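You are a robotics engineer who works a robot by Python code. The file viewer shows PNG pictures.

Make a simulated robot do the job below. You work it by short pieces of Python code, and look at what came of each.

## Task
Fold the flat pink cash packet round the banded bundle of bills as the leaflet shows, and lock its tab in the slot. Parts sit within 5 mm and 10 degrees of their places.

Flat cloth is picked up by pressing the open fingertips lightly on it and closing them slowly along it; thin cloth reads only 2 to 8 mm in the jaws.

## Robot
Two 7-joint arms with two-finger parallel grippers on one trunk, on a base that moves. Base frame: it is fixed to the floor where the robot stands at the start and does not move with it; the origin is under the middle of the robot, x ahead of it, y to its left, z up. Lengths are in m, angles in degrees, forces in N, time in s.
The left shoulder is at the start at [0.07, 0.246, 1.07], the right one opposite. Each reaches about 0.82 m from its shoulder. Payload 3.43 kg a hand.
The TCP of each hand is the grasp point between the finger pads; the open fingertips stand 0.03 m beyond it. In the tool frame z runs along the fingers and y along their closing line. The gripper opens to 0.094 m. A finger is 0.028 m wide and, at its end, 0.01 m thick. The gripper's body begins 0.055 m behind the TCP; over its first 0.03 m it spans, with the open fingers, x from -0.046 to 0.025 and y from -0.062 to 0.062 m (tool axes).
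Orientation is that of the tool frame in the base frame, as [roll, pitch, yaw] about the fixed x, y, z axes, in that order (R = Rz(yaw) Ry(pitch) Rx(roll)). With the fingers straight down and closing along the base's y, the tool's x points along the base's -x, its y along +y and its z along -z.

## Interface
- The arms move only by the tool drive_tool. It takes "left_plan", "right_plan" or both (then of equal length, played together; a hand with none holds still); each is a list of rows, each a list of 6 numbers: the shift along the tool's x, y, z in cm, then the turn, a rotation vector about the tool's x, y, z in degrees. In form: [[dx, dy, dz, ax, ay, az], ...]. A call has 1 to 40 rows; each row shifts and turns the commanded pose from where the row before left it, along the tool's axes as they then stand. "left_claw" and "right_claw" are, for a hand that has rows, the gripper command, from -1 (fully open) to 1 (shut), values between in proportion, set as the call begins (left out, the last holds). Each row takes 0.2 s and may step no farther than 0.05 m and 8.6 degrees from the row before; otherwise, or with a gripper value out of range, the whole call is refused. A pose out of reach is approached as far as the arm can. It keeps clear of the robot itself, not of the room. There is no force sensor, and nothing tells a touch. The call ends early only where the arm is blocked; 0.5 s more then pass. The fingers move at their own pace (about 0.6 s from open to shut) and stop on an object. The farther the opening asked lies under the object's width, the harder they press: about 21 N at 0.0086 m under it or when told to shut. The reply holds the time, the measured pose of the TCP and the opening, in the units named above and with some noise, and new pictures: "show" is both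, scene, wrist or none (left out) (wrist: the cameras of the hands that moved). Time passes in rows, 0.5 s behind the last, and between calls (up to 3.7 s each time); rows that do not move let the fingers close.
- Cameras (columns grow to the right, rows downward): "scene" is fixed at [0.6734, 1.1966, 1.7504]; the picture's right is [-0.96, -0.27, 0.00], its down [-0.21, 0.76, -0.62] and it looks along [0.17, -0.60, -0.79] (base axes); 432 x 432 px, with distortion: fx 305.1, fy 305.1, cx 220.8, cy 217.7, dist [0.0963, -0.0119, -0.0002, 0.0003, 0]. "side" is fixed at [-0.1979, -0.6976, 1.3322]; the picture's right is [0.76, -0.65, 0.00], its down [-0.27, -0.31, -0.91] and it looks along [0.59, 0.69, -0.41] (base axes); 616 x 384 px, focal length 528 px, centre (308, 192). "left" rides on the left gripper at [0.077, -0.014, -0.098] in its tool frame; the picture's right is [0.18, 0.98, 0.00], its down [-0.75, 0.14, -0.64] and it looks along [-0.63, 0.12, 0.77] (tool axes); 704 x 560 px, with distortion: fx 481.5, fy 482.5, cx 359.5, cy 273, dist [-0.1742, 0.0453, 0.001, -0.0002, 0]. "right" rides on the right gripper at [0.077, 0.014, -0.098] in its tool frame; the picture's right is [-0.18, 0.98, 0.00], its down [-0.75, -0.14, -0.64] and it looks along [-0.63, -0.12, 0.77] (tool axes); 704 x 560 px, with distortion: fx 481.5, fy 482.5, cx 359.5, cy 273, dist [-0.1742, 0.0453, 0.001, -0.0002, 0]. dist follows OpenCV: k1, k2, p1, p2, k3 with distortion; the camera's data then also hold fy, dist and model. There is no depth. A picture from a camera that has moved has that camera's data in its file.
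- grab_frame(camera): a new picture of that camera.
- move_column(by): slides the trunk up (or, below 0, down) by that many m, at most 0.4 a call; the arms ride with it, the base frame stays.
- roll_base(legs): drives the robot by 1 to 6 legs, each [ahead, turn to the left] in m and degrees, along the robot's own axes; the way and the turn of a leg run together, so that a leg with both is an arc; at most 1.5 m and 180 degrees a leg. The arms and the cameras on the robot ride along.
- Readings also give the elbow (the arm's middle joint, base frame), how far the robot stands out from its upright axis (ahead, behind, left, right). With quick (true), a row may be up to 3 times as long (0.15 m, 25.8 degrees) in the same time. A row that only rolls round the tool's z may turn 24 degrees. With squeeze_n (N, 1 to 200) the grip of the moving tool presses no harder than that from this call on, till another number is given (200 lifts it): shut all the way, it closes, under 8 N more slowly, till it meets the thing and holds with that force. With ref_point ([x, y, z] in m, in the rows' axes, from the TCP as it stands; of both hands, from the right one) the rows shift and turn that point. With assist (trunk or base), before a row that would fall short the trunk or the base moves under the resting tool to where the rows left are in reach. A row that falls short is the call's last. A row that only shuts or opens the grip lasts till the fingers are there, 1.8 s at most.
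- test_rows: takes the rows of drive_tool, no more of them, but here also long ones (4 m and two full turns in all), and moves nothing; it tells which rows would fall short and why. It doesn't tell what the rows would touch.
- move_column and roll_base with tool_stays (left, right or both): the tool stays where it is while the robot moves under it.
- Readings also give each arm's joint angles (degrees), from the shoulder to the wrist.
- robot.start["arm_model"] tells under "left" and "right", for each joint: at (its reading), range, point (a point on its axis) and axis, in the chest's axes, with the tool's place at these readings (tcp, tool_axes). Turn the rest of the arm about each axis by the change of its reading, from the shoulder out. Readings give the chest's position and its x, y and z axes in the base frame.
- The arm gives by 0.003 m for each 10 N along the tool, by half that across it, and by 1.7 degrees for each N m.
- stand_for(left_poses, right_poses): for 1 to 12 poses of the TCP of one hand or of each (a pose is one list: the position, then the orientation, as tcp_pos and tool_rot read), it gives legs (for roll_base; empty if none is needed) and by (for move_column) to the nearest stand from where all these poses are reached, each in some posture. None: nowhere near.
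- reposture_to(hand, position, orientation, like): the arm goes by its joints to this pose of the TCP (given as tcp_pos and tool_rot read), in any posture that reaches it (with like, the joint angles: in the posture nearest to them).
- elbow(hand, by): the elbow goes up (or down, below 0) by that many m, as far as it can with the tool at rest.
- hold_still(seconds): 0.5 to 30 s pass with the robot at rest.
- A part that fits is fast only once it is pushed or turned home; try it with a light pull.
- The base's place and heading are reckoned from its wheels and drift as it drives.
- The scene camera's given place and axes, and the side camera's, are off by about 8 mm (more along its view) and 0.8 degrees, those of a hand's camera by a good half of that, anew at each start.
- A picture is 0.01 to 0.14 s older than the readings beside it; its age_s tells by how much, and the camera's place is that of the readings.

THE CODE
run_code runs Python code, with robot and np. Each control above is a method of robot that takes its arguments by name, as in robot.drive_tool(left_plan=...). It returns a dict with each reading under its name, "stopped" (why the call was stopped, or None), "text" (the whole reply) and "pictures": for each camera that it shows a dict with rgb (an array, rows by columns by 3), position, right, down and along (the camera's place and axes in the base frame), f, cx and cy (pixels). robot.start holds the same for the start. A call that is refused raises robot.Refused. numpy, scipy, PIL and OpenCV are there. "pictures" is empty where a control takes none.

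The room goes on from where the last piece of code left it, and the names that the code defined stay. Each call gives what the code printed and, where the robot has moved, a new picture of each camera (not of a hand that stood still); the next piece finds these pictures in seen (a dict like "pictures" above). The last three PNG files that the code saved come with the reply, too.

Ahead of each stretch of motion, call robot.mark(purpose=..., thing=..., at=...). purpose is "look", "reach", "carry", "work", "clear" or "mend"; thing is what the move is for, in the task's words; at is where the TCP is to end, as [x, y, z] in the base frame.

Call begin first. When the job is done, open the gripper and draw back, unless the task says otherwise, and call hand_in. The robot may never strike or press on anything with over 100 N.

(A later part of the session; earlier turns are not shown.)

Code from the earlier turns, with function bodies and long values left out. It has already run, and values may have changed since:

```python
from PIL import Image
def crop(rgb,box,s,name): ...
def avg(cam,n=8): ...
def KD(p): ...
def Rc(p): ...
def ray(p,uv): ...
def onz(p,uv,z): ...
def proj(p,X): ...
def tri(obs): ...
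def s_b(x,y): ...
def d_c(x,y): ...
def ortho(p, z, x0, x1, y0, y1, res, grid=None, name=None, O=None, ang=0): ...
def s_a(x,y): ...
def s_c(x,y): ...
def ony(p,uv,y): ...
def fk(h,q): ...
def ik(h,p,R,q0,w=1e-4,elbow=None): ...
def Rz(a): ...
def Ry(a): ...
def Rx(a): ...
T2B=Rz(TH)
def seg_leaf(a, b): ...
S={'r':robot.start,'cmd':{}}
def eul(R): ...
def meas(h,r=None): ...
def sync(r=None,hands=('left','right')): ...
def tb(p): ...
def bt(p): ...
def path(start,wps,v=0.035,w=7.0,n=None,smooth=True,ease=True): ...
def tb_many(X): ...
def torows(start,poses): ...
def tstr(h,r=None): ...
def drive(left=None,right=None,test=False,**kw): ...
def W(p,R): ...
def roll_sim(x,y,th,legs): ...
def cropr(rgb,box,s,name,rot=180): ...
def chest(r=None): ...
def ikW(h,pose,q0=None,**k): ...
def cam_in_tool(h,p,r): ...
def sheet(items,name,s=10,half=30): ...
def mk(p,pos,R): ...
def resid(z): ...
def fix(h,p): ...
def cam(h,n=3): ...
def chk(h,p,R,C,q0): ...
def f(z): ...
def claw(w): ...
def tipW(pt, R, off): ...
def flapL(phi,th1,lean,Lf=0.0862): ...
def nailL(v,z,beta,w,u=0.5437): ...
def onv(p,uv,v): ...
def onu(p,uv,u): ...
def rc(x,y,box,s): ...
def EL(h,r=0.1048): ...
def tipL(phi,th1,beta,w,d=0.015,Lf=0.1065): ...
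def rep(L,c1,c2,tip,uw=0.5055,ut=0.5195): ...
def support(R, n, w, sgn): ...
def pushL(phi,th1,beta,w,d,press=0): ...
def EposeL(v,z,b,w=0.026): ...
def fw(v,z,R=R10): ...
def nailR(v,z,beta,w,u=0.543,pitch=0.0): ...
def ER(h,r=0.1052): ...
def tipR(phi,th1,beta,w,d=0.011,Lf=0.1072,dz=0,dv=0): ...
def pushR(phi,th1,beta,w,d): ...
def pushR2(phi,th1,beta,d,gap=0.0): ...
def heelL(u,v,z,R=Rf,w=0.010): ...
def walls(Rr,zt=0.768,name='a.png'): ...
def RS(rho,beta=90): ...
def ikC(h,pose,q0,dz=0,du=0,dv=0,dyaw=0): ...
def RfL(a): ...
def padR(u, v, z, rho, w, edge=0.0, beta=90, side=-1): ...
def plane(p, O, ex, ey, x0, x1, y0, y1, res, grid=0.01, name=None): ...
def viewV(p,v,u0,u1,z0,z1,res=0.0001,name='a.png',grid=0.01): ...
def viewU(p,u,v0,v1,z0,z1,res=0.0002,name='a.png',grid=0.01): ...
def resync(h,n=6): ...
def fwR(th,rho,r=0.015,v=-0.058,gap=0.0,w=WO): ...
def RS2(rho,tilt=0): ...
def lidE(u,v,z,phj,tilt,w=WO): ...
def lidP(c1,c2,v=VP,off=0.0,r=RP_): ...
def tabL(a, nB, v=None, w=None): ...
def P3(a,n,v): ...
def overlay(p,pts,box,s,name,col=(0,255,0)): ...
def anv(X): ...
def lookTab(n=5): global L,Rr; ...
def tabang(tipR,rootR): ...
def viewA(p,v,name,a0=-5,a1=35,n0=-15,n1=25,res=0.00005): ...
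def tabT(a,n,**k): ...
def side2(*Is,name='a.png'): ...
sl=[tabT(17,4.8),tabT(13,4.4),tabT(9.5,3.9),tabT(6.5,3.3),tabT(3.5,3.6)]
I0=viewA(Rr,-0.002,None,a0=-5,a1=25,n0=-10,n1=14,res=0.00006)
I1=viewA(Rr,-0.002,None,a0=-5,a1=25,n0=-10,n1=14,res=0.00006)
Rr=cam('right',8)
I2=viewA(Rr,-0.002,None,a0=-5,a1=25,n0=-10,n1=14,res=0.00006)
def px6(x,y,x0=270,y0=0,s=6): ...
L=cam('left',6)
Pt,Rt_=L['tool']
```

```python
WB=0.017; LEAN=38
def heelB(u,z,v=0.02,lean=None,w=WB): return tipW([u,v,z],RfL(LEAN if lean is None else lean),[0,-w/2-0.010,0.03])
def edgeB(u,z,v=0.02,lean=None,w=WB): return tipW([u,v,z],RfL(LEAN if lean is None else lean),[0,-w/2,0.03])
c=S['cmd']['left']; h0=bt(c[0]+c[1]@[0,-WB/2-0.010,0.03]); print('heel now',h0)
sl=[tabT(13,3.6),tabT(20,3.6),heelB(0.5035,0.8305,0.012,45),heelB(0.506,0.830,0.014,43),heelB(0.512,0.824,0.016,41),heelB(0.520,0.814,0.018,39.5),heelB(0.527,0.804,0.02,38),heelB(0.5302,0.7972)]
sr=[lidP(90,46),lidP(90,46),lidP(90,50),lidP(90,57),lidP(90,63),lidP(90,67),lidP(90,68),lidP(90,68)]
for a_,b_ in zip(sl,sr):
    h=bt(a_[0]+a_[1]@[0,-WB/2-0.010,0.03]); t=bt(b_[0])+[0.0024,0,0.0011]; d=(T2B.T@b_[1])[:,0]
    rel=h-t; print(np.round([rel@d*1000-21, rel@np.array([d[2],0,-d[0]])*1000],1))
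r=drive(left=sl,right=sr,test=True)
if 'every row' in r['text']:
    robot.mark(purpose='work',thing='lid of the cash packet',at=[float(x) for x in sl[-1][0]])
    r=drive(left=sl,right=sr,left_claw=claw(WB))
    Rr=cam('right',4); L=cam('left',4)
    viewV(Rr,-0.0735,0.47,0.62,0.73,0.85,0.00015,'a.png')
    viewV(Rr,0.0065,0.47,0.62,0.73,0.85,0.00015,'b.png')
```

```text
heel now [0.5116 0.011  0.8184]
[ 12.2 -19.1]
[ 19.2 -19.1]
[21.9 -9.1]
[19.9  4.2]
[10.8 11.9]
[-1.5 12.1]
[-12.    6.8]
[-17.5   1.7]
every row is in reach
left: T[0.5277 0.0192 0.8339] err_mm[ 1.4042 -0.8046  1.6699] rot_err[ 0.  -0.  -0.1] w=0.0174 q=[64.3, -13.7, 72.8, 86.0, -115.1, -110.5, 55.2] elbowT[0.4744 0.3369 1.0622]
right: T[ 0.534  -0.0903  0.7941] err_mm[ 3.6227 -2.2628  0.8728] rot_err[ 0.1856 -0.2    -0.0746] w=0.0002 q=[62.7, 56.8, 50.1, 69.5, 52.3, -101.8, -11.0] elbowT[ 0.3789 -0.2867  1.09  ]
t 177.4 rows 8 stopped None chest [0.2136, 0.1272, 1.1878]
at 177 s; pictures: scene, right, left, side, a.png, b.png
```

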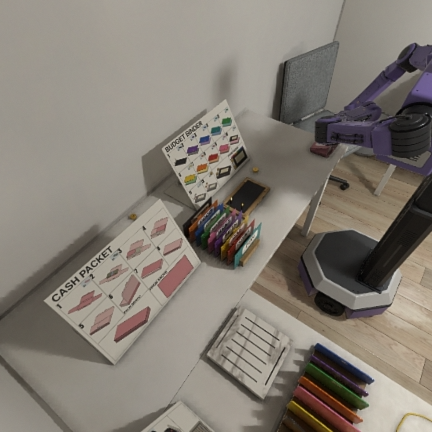

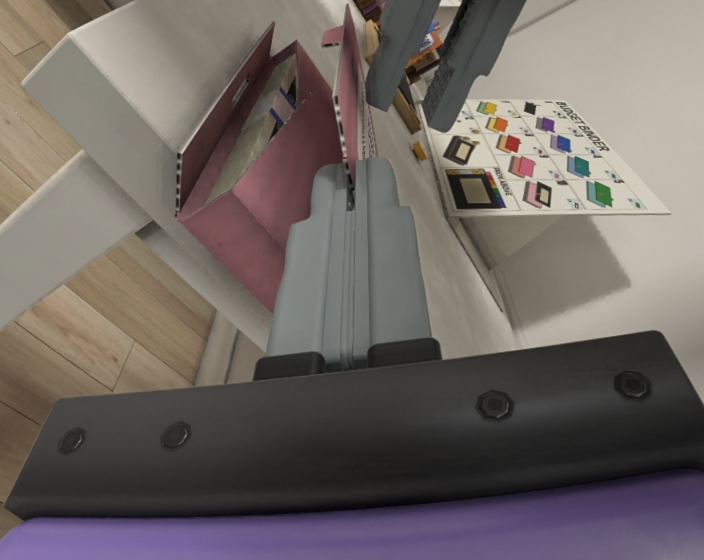

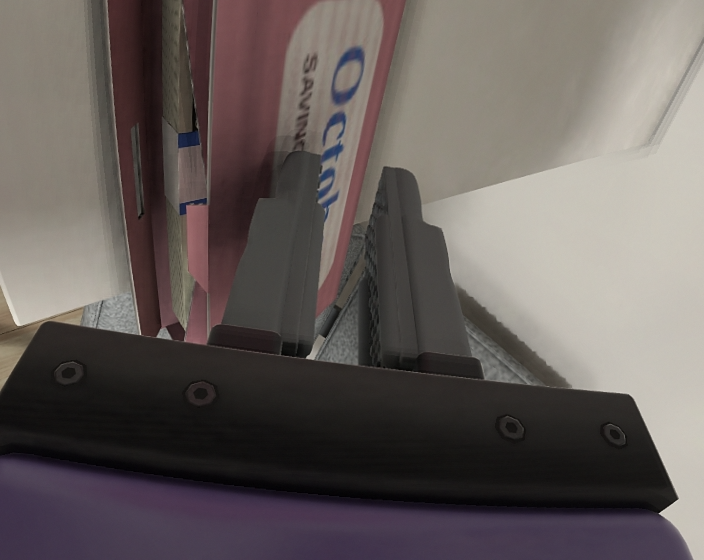

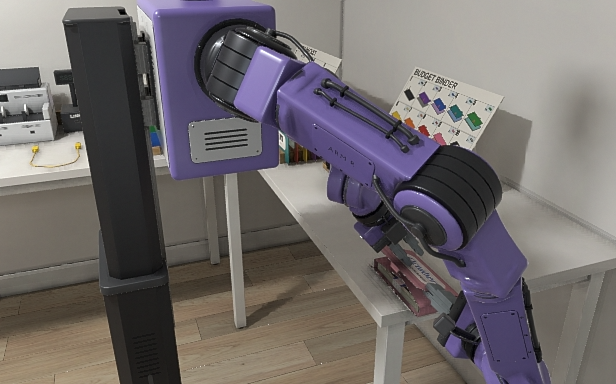

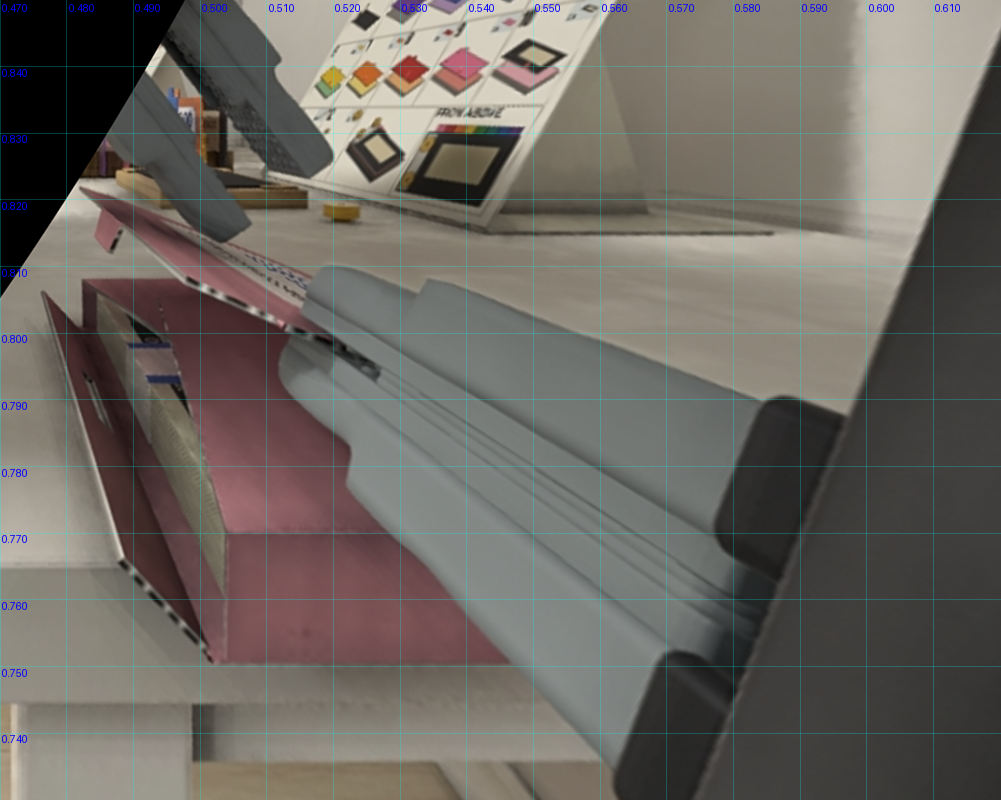

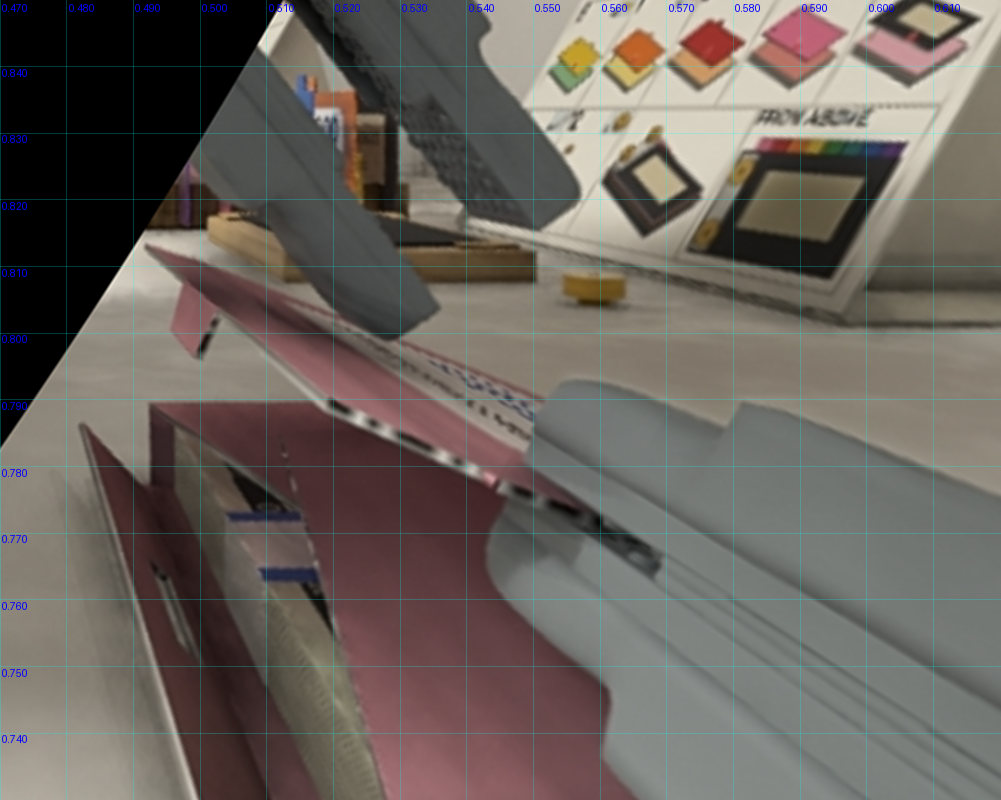

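```python
c=S['cmd']['right']; S['cmd']['right']=(c[0]+tb([0.0025,-0.0012,0.0007]),c[1]); c=S['cmd']['right']
def sh(P,d): return (P[0]+tb(d),P[1])
def viseR(u,vt,ytop): return W([u,vt-0.03,0.7505+ytop/1000-0.0135],RS(-90))
tg=viseR(0.542,-0.086,3)
p1=sh(c,[0,-0.026,0])
pl2=path(p1,[W([0.538,-0.120,0.768],RS(-56)),tg],v=0.03,w=8.0)
r=drive(right=[c,c,sh(c,[0,-0.012,0]),p1]+pl2,test=True)
if 'every row' in r['text']:
    robot.mark(purpose='reach',thing='front and back wall of the cash packet',at=[float(x) for x in tg[0]])
    r=drive(right=[c,c,sh(c,[0,-0.012,0]),p1],left=[heelB(0.5296,0.7955)]*4,right_claw=claw(0.009))
    r=drive(right=pl2,right_claw=-1)
    Rr=cam('right',5); L=cam('left',4); print(bt(Rr['tool'][0]-tg[0]))
    viewV(Rr,-0.0735,0.47,0.62,0.73,0.82,0.00013,'a.png')
```

```text
every row is in reach
left: T[0.5254 0.0202 0.8319] err_mm[-0.3509  0.1719  1.3699] rot_err[ 0.1001  0.0999 -0.0999] w=0.0173 q=[64.2, -13.6, 72.5, 86.0, -115.3, -110.2, 55.4] elbowT[0.4718 0.342  1.0597]
right: T[ 0.5326 -0.1158  0.7936] err_mm[-0.3264 -0.5755 -0.3272] rot_err[ 0.1856 -0.2    -0.0746] w=0.009 q=[61.5, 57.4, 50.6, 65.3, 54.4, -107.5, -7.6] elbowT[ 0.3724 -0.2881  1.0869]
t 179.3 rows 4 stopped None chest [0.2135, 0.127, 1.1878]
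right: T[ 0.5419 -0.1179  0.738 ] err_mm[-0.0727 -1.9117 -2.    ] rot_err[-0.2505  0.1651 -0.    ] w=0.094 q=[51.5, 43.7, 48.8, 43.8, 69.2, -119.6, 64.9] elbowT[ 0.3935 -0.2425  1.0339]
t 181.7 rows 10 stopped None chest [0.2136, 0.127, 1.1878]
[-0.0017 -0.0002 -0.001 ]
at 182 s; pictures: scene, right, side, a.png
```

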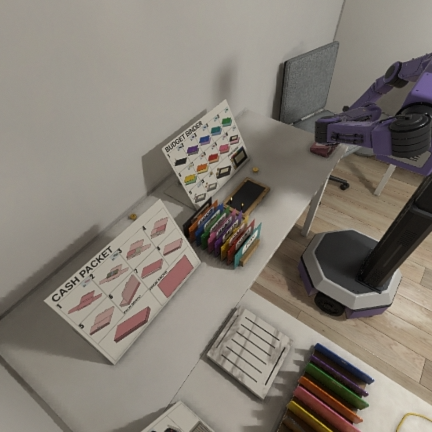

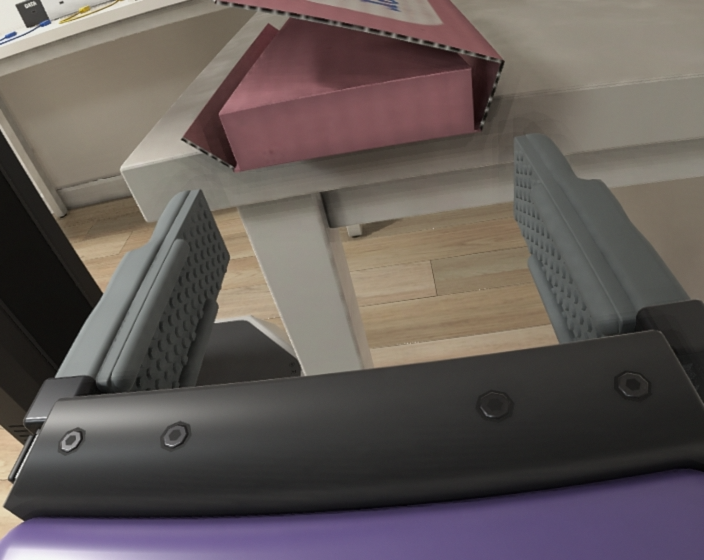

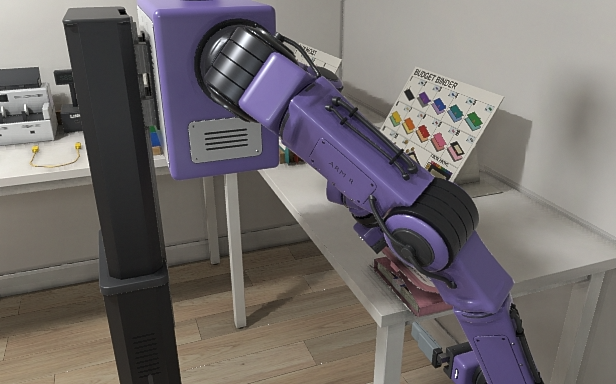

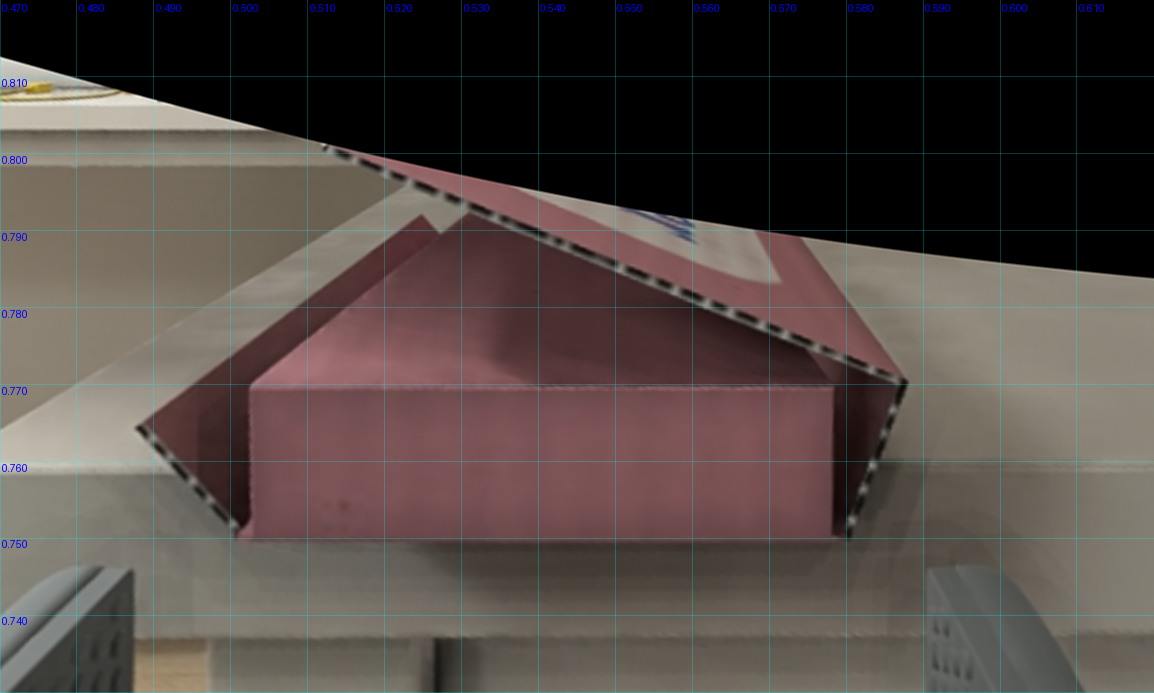

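```python
S['cmd']['right']=(Rr['tool'][0]+tb([0.0005,0,0]),S['cmd']['right'][1])
sr=[viseR(0.5402,-0.074,3.5),viseR(0.5402,-0.064,5.5),viseR(0.5402,-0.0622,7.5)]
robot.mark(purpose='work',thing='front and back wall of the cash packet',at=[float(x) for x in sr[-1][0]])
r=drive(right=sr)
Rr=cam('right',3); I0=viewV(Rr,-0.0735,0.475,0.60,0.74,0.81,0.00013,None)
r=drive(right=[sr[-1]]*3,right_claw=1)
Rr=cam('right',5); I1=viewV(Rr,-0.0735,0.475,0.60,0.74,0.81,0.00013,'b.png'); I0.save('a.png')
```

```text
right: T[ 0.5404 -0.092   0.7446] err_mm[0.1655 0.2299 0.1   ] rot_err[-0.0992 -0.0125  0.2   ] w=0.094 q=[55.8, 45.1, 46.1, 52.3, 65.6, -111.8, 58.9] elbowT[ 0.3999 -0.2468  1.051 ]
t 182.8 rows 3 stopped None chest [0.2136, 0.1269, 1.1878]
right: T[ 0.5407 -0.0921  0.7448] err_mm[0.5147 0.1403 0.3   ] rot_err[ 0.2331 -0.1888 -0.    ] w=0.0803 q=[55.3, 44.8, 46.5, 51.7, 66.0, -112.6, 59.3] elbowT[ 0.4016 -0.2469  1.0443]
t 183.7 rows 3 stopped None chest [0.2135, 0.1272, 1.1878]
at 184 s; pictures: scene, right, side, b.png, a.png
```

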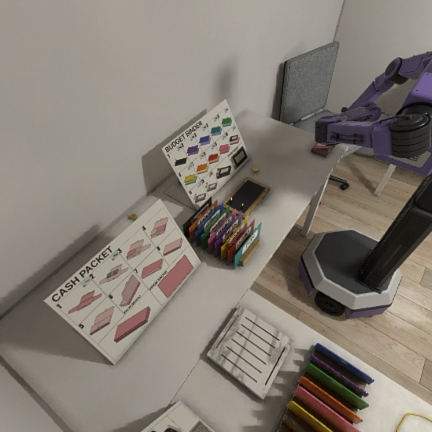

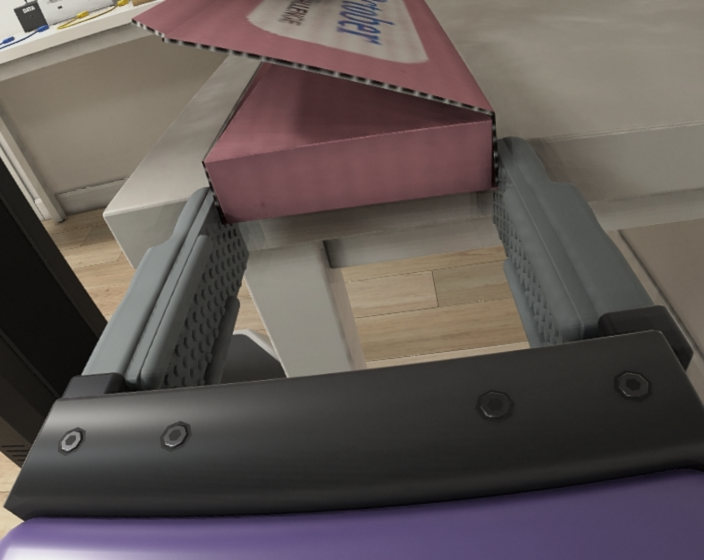

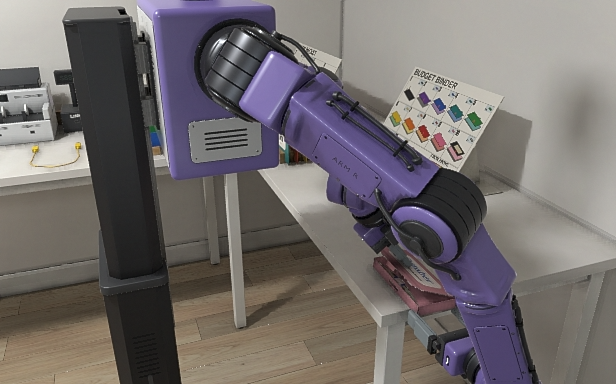

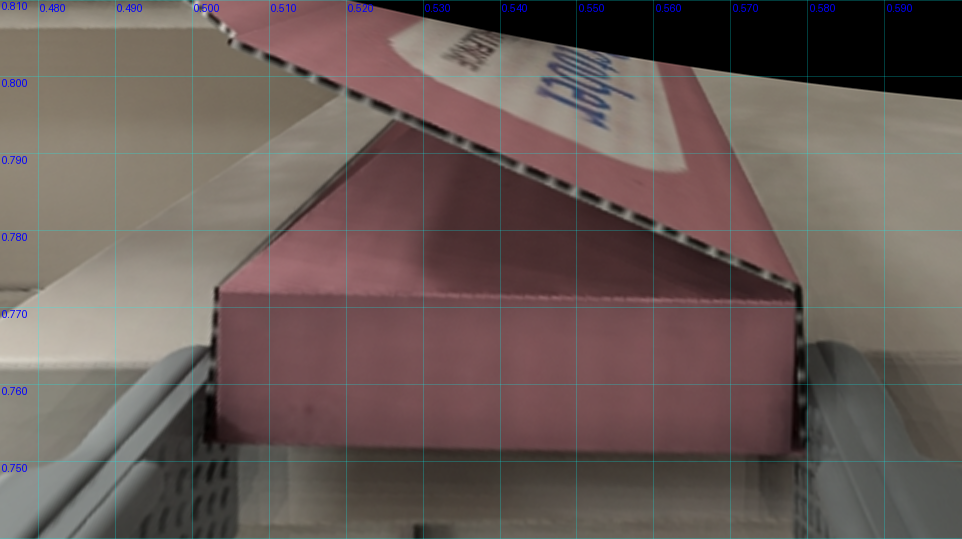

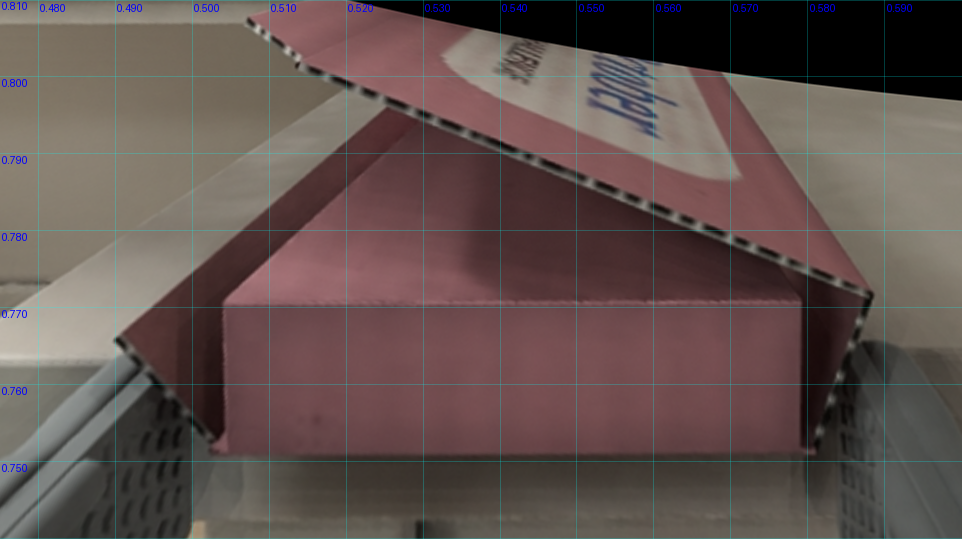

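```python
HU=0.4986
def lipE(th,hz,r=0.0085):
    a=np.radians(th); return edgeB(HU-r*np.cos(a)-0.0006*np.sin(a), hz-r*np.sin(a)+0.0006*np.cos(a)+0.0005)
sl=[heelB(0.526,0.790),heelB(0.517,0.782),heelB(0.505,0.7775),heelB(0.494,0.7755),heelB(0.4895,0.7725),heelB(0.4885,0.7680),lipE(38,0.7717,0.0062),lipE(42,0.7720),lipE(50,0.7730),lipE(56,0.7737)]
for P in sl: print(np.round(bt(P[0]+P[1]@[0,-WB/2-0.01,0.03]),4),np.round(bt(P[0]+P[1]@[0,-WB/2,0.03]),4))
r=drive(left=sl,test=True)
if 'every row' in r['text']:
    robot.mark(purpose='work',thing='lid and lip of the cash packet',at=[float(x) for x in sl[-1][0]])
    r=drive(left=sl)
    Rr=cam('right',6); L=cam('left',4)
    viewV(Rr,-0.0735,0.475,0.59,0.745,0.80,0.0001,'a.png'); crop(Rr['rgb'],(150,0,350,240),4.5,'b.png')
```

```text
[0.526 0.02  0.79 ] [0.5339 0.02   0.7962]
[0.517 0.02  0.782] [0.5249 0.02   0.7882]
[0.505  0.02   0.7775] [0.5129 0.02   0.7837]
[0.494  0.02   0.7755] [0.5019 0.02   0.7817]
[0.4895 0.02   0.7725] [0.4974 0.02   0.7787]
[0.4885 0.02   0.768 ] [0.4964 0.02   0.7742]
[0.4855 0.02   0.7627] [0.4933 0.02   0.7689]
[0.484  0.02   0.7611] [0.4919 0.02   0.7673]
[0.4848 0.02   0.7612] [0.4927 0.02   0.7674]
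[0.4855 0.02   0.7613] [0.4933 0.02   0.7675]
every row is in reach
left: T[0.4794 0.0191 0.7989] err_mm[-2.1576 -0.8697  2.5379] rot_err[-0.0002 -0.2    -0.1   ] w=0.0162 q=[59.6, -16.6, 66.9, 85.4, -117.2, -112.1, 62.1] elbowT[0.4589 0.3278 1.0443]
t 185.8 rows 10 stopped None chest [0.2146, 0.1272, 1.189]
at 186 s; pictures: scene, right, left, side, a.png, b.png
```

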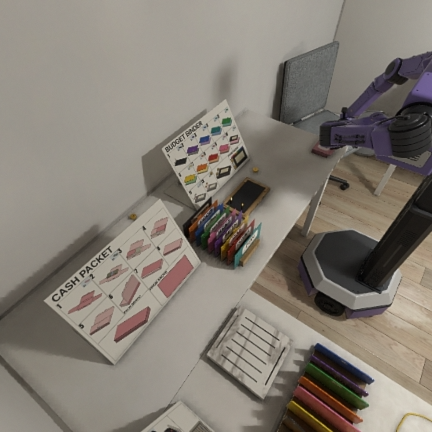

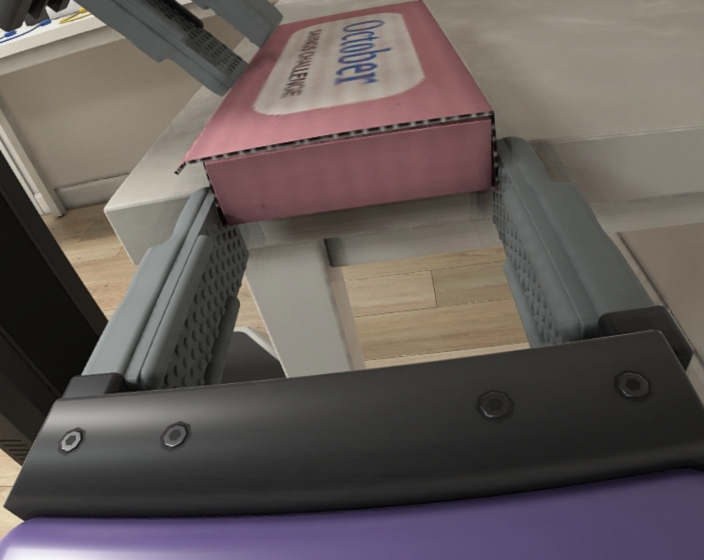

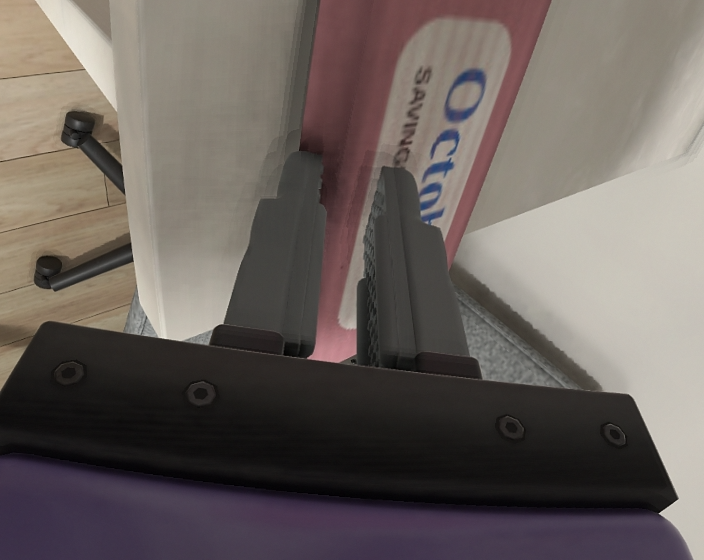

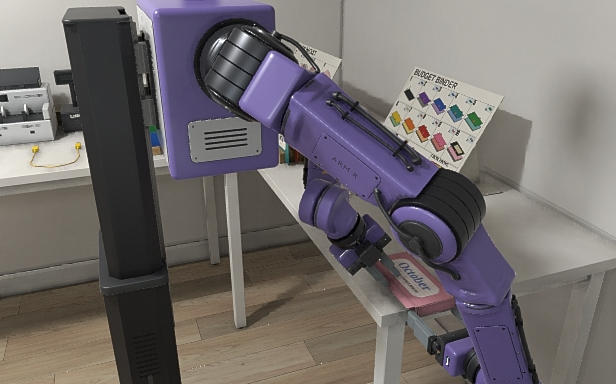

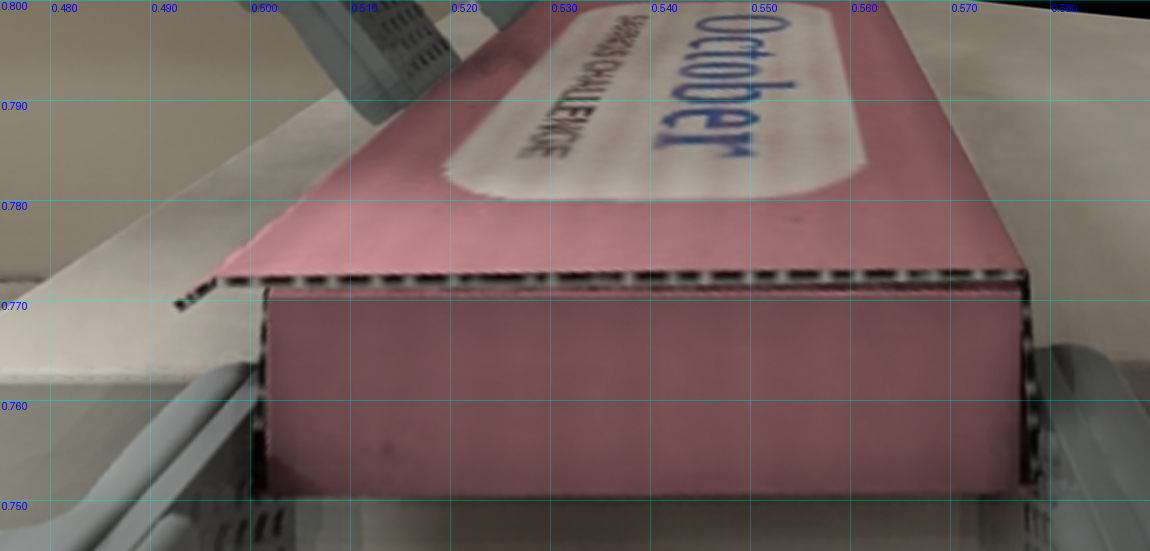

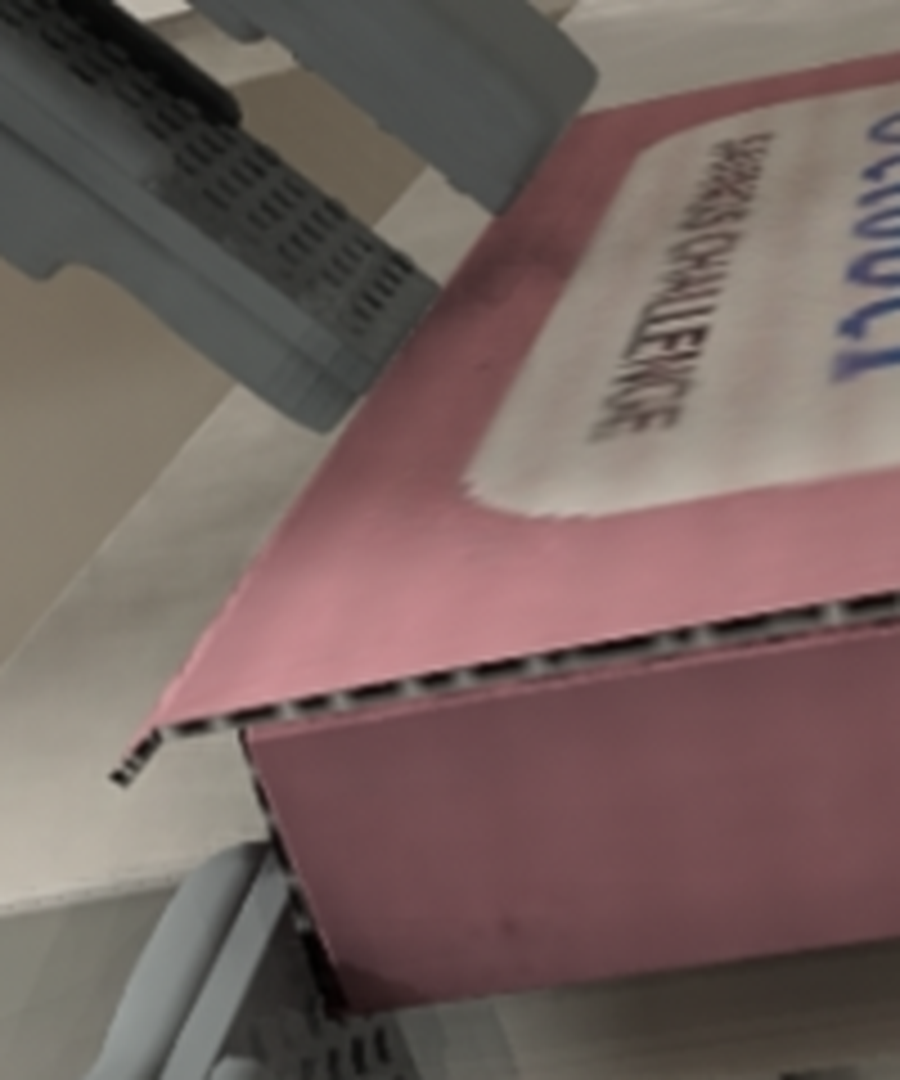

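```python
def p45(x,y): return px6(x,y,150,0,4.5)
def uz(p,q,v): return np.round(onv(p,[q],v)[0][[0,2]]*1000,1)
H=uz(Rr,p45(162,727),-0.0735); E=uz(Rr,p45(117,782),-0.063); Wt=uz(Rr,p45(245,730),-0.0735)
print('hinge',H,'edge',E,'walltop',Wt,'len',np.hypot(*(E-H)),'ang',np.degrees(np.arctan2(H[1]-E[1],H[0]-E[0])))
print('B edge',uz(Rr,p45(368,392),0.0062),'far',uz(Rr,p45(440,288),0.0332),'B heel',uz(Rr,p45(322,432),0.0062),'A edge',uz(Rr,p45(500,215),0.0062))
print('far lip hinge',uz(Rr,p45(575,115),0.096))
Pt,Rt_=L['tool']; print('B edge by reading',np.round(bt(Pt+Rt_@[0,-0.0081,0.03]),4))
viewV(Rr,0.0062,0.47,0.53,0.745,0.80,0.00007,'a.png',0.005)
viewV(Rr,-0.063,0.48,0.52,0.75,0.785,0.00005,'b.png',0.005)
```

```text
hinge [496.9 772.3] edge [487.  764.6] walltop [501.9 771.1] len 12.541929676090458 ang 37.87498365109802
B edge [488.7 767.5] far [490.1 769.2] B heel [483.2 764.7] A edge [505.  780.6]
far lip hinge [494.8 772.5]
B edge by reading [0.4909 0.0203 0.7683]
at 186 s; pictures: a.png, b.png
```

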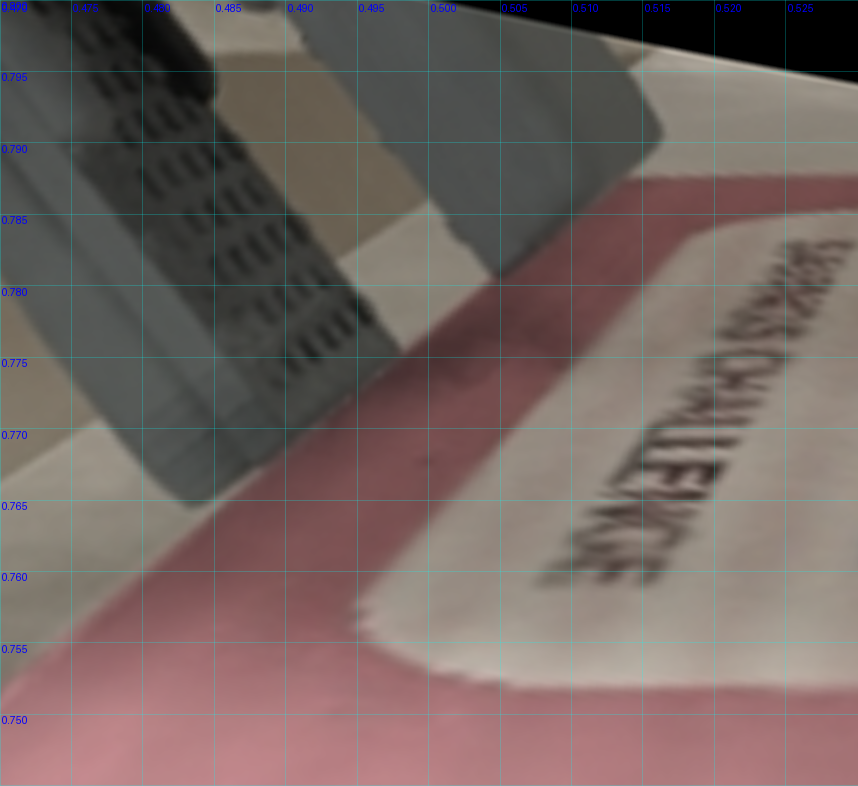

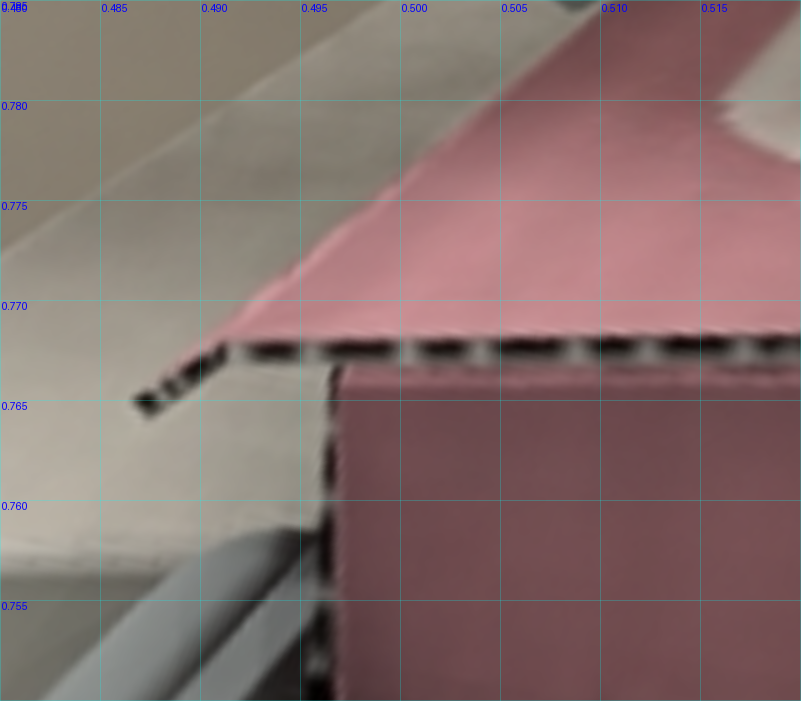

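```python
def eB(u,z): return edgeB(u/1000,z/1000)
sl=[eB(492.3,765.3),eB(492.3,763.6),eB(493.9,764.5)]
robot.mark(purpose='work',thing='lip and tab of the cash packet',at=[float(x) for x in sl[-1][0]])
r=drive(left=sl)
def prof(n=6):
    global Rr,L
    Rr=cam('right',n); L=cam('left',2)
    viewV(Rr,-0.0735,0.485,0.515,0.755,0.785,0.00004,'a.png',0.005); crop(Rr['rgb'],(150,0,350,240),4.5,'b.png')
    Pt,Rt_=L['tool']; print('B edge by reading',np.round(bt(Pt+Rt_@[0,-S['r']['left_width']/2,0.03]),4))
prof()
```

```text
left: T[0.4808 0.0192 0.7948] err_mm[-1.349  -0.8175  1.4266] rot_err[ 0. -0. -0.] w=0.0172 q=[59.6, -16.8, 66.7, 84.8, -117.4, -111.1, 61.7] elbowT[0.4578 0.3271 1.0422]
t 186.8 rows 3 stopped None chest [0.2147, 0.1272, 1.189]
B edge by reading [0.4925 0.0197 0.7654]
at 187 s; pictures: scene, side, a.png, b.png
```

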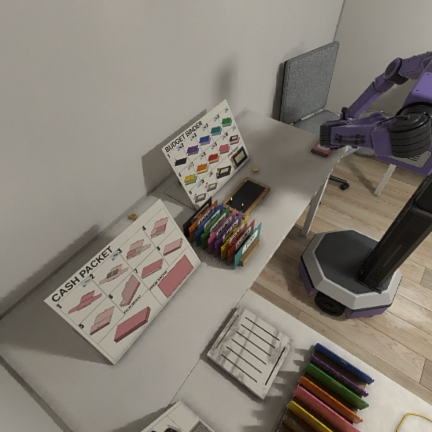

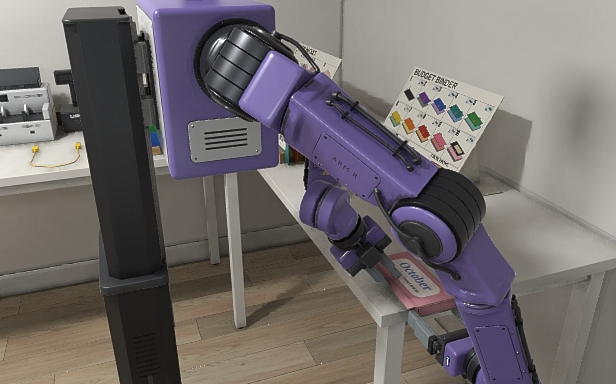

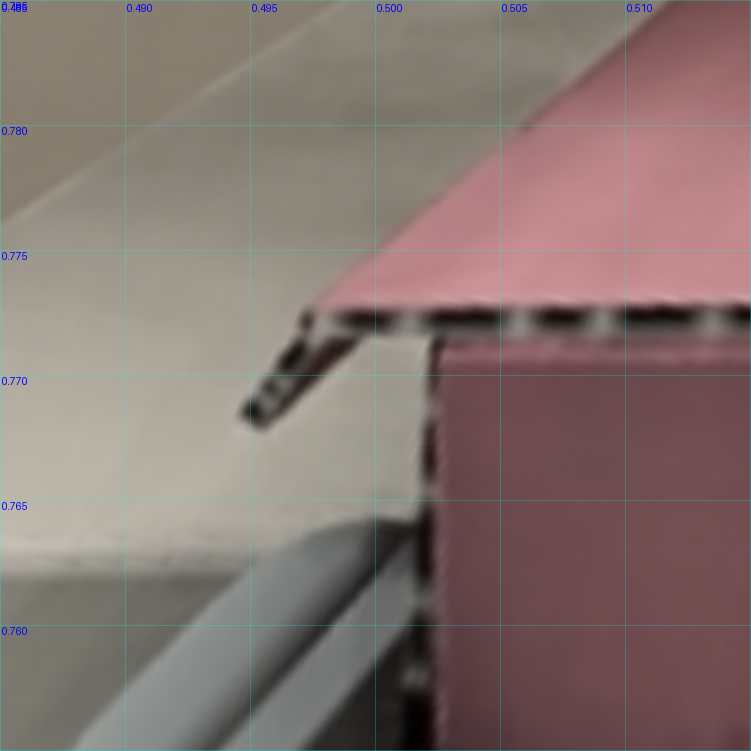

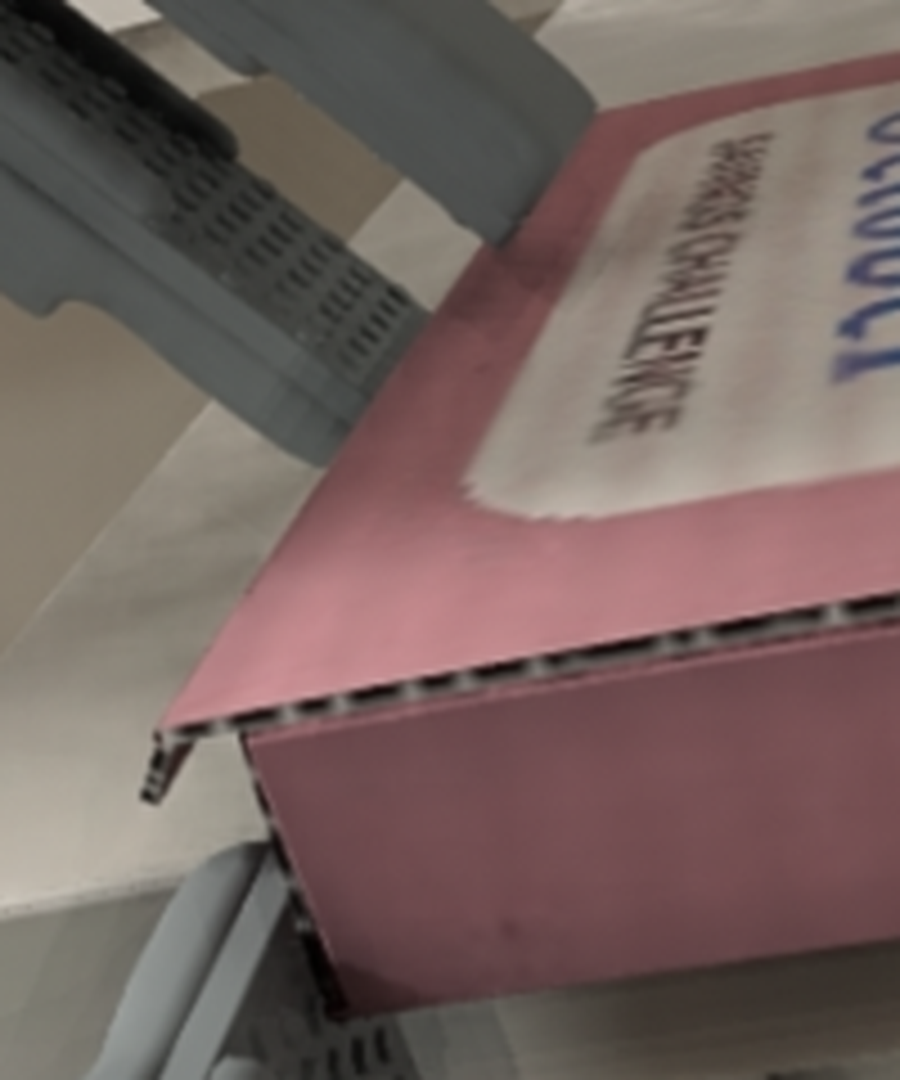

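```python
def lipstate(h,e,w,A=None):
    H=uz(Rr,p45(*h),-0.0735); Wt=uz(Rr,p45(*w),-0.0735)
    best=None
    E=uz(Rr,p45(*e),-0.063)
    th=np.arctan2(H[1]-E[1],H[0]-E[0]); tip=E+7.6*np.array([np.sin(th),-np.cos(th)])
    print('hinge',H,'edge',E,'walltop',Wt,'len %.1f ang %.1f'%(np.hypot(*(E-H)),np.degrees(th)),'hinge above wall %.1f'%(H[1]-Wt[1]),'tip rel walltop',np.round(tip-Wt,1))
    if A: 
        a=uz(Rr,p45(*A),0.0062); print('A edge',a,'B edge',np.round(a-18.6*np.array([0.788,0.616])+[0.6,-0.8],1))
lipstate((164,735),(149,801),(247,733),(505,248))
print('far hinge',uz(Rr,p45(590,112),0.096))
```

```text
hinge [497.7 772.3] edge [489.7 763.4] walltop [502.8 771.4] len 12.0 ang 48.0 hinge above wall 0.9 tip rel walltop [ -7.4 -13.1]
A edge [506.3 778.3] B edge [492.2 766. ]
far hinge [499.1 773.1]
at 187 s; pictures: none, as the robot has not moved
```

```python
r=drive(left=[eB(495.4,765.3),eB(496.9,765.4)])
prof()
```

```text
left: T[0.4829 0.0183 0.7953] err_mm[-2.2488 -1.6713  1.0266] rot_err[ 0.1003  0.2999 -0.0997] w=0.0175 q=[59.3, -16.3, 67.4, 85.0, -117.7, -111.2, 60.9] elbowT[0.4567 0.3279 1.0402]
t 187.5 rows 2 stopped None chest [0.2135, 0.1286, 1.1878]
B edge by reading [0.4926 0.0212 0.7649]
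at 188 s; pictures: scene, right, side, a.png, b.png
```

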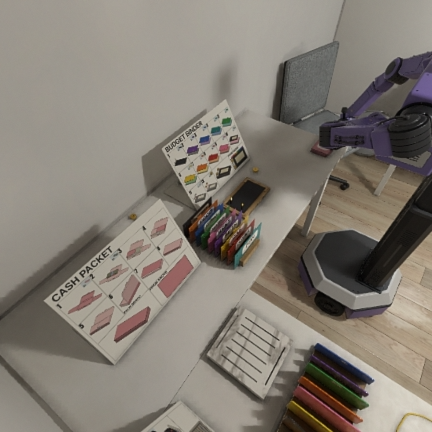

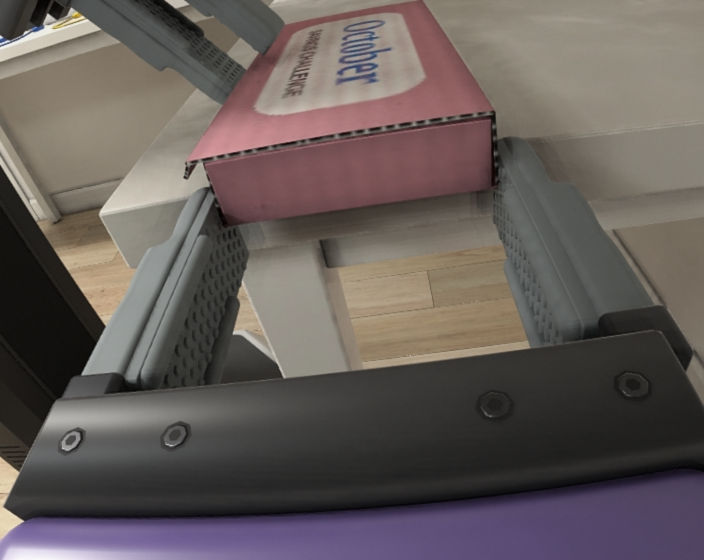

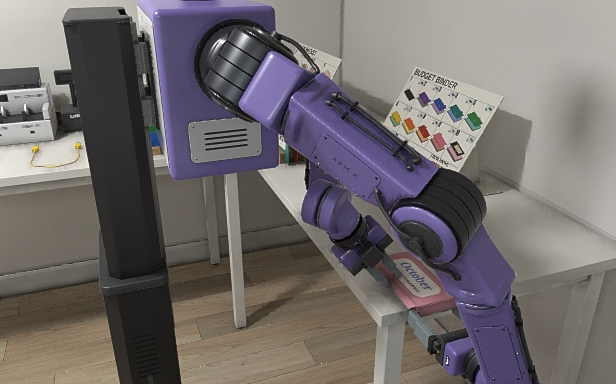

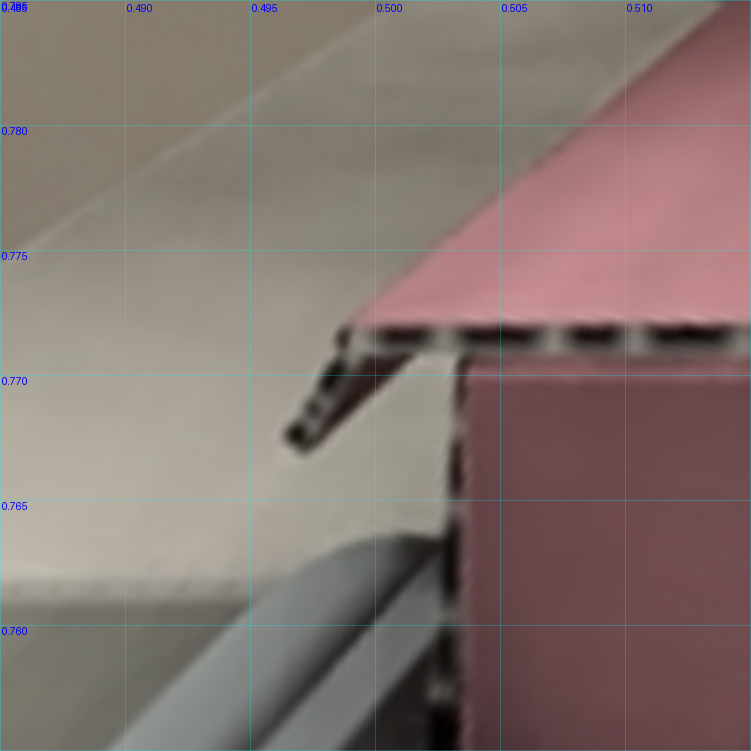

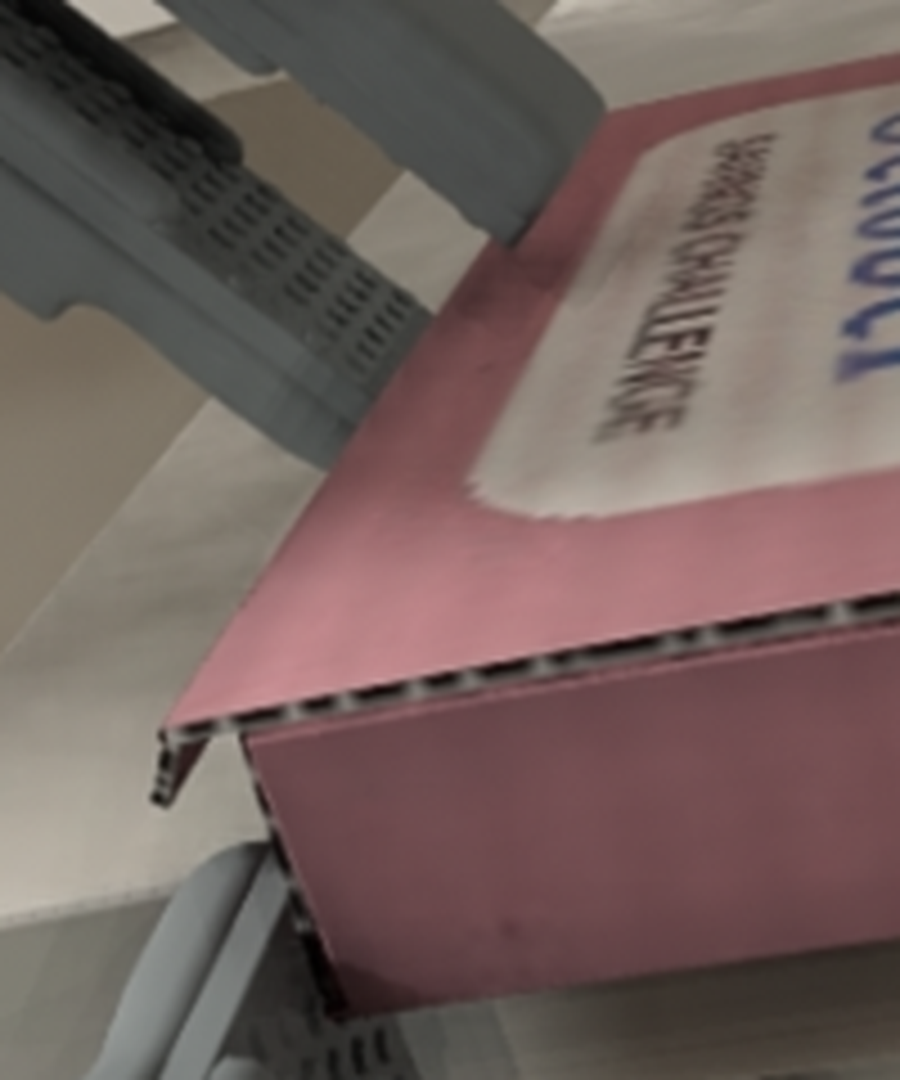

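```python
lipstate((168,735),(160,804),(247,733),(512,248))
r=drive(left=[eB(498.2,766.4),eB(499.6,766.6)])
prof()
```

```text
hinge [499.1 771.5] edge [491.6 762.5] walltop [503.9 770.7] len 11.7 ang 50.2 hinge above wall 0.8 tip rel walltop [ -6.5 -13.1]
A edge [508.3 777.3] B edge [494.2 765. ]
left: T[0.4851 0.0195 0.7969] err_mm[-2.7215 -0.4675  1.4266] rot_err[ 0.1009  0.4998 -0.1996] w=0.0181 q=[59.6, -16.1, 67.5, 85.0, -117.6, -110.8, 60.5] elbowT[0.4575 0.3267 1.0456]
t 188.2 rows 2 stopped None chest [0.2136, 0.1284, 1.1878]
B edge by reading [0.4953 0.0217 0.7661]
at 188 s; pictures: scene, right, side, a.png, b.png
```

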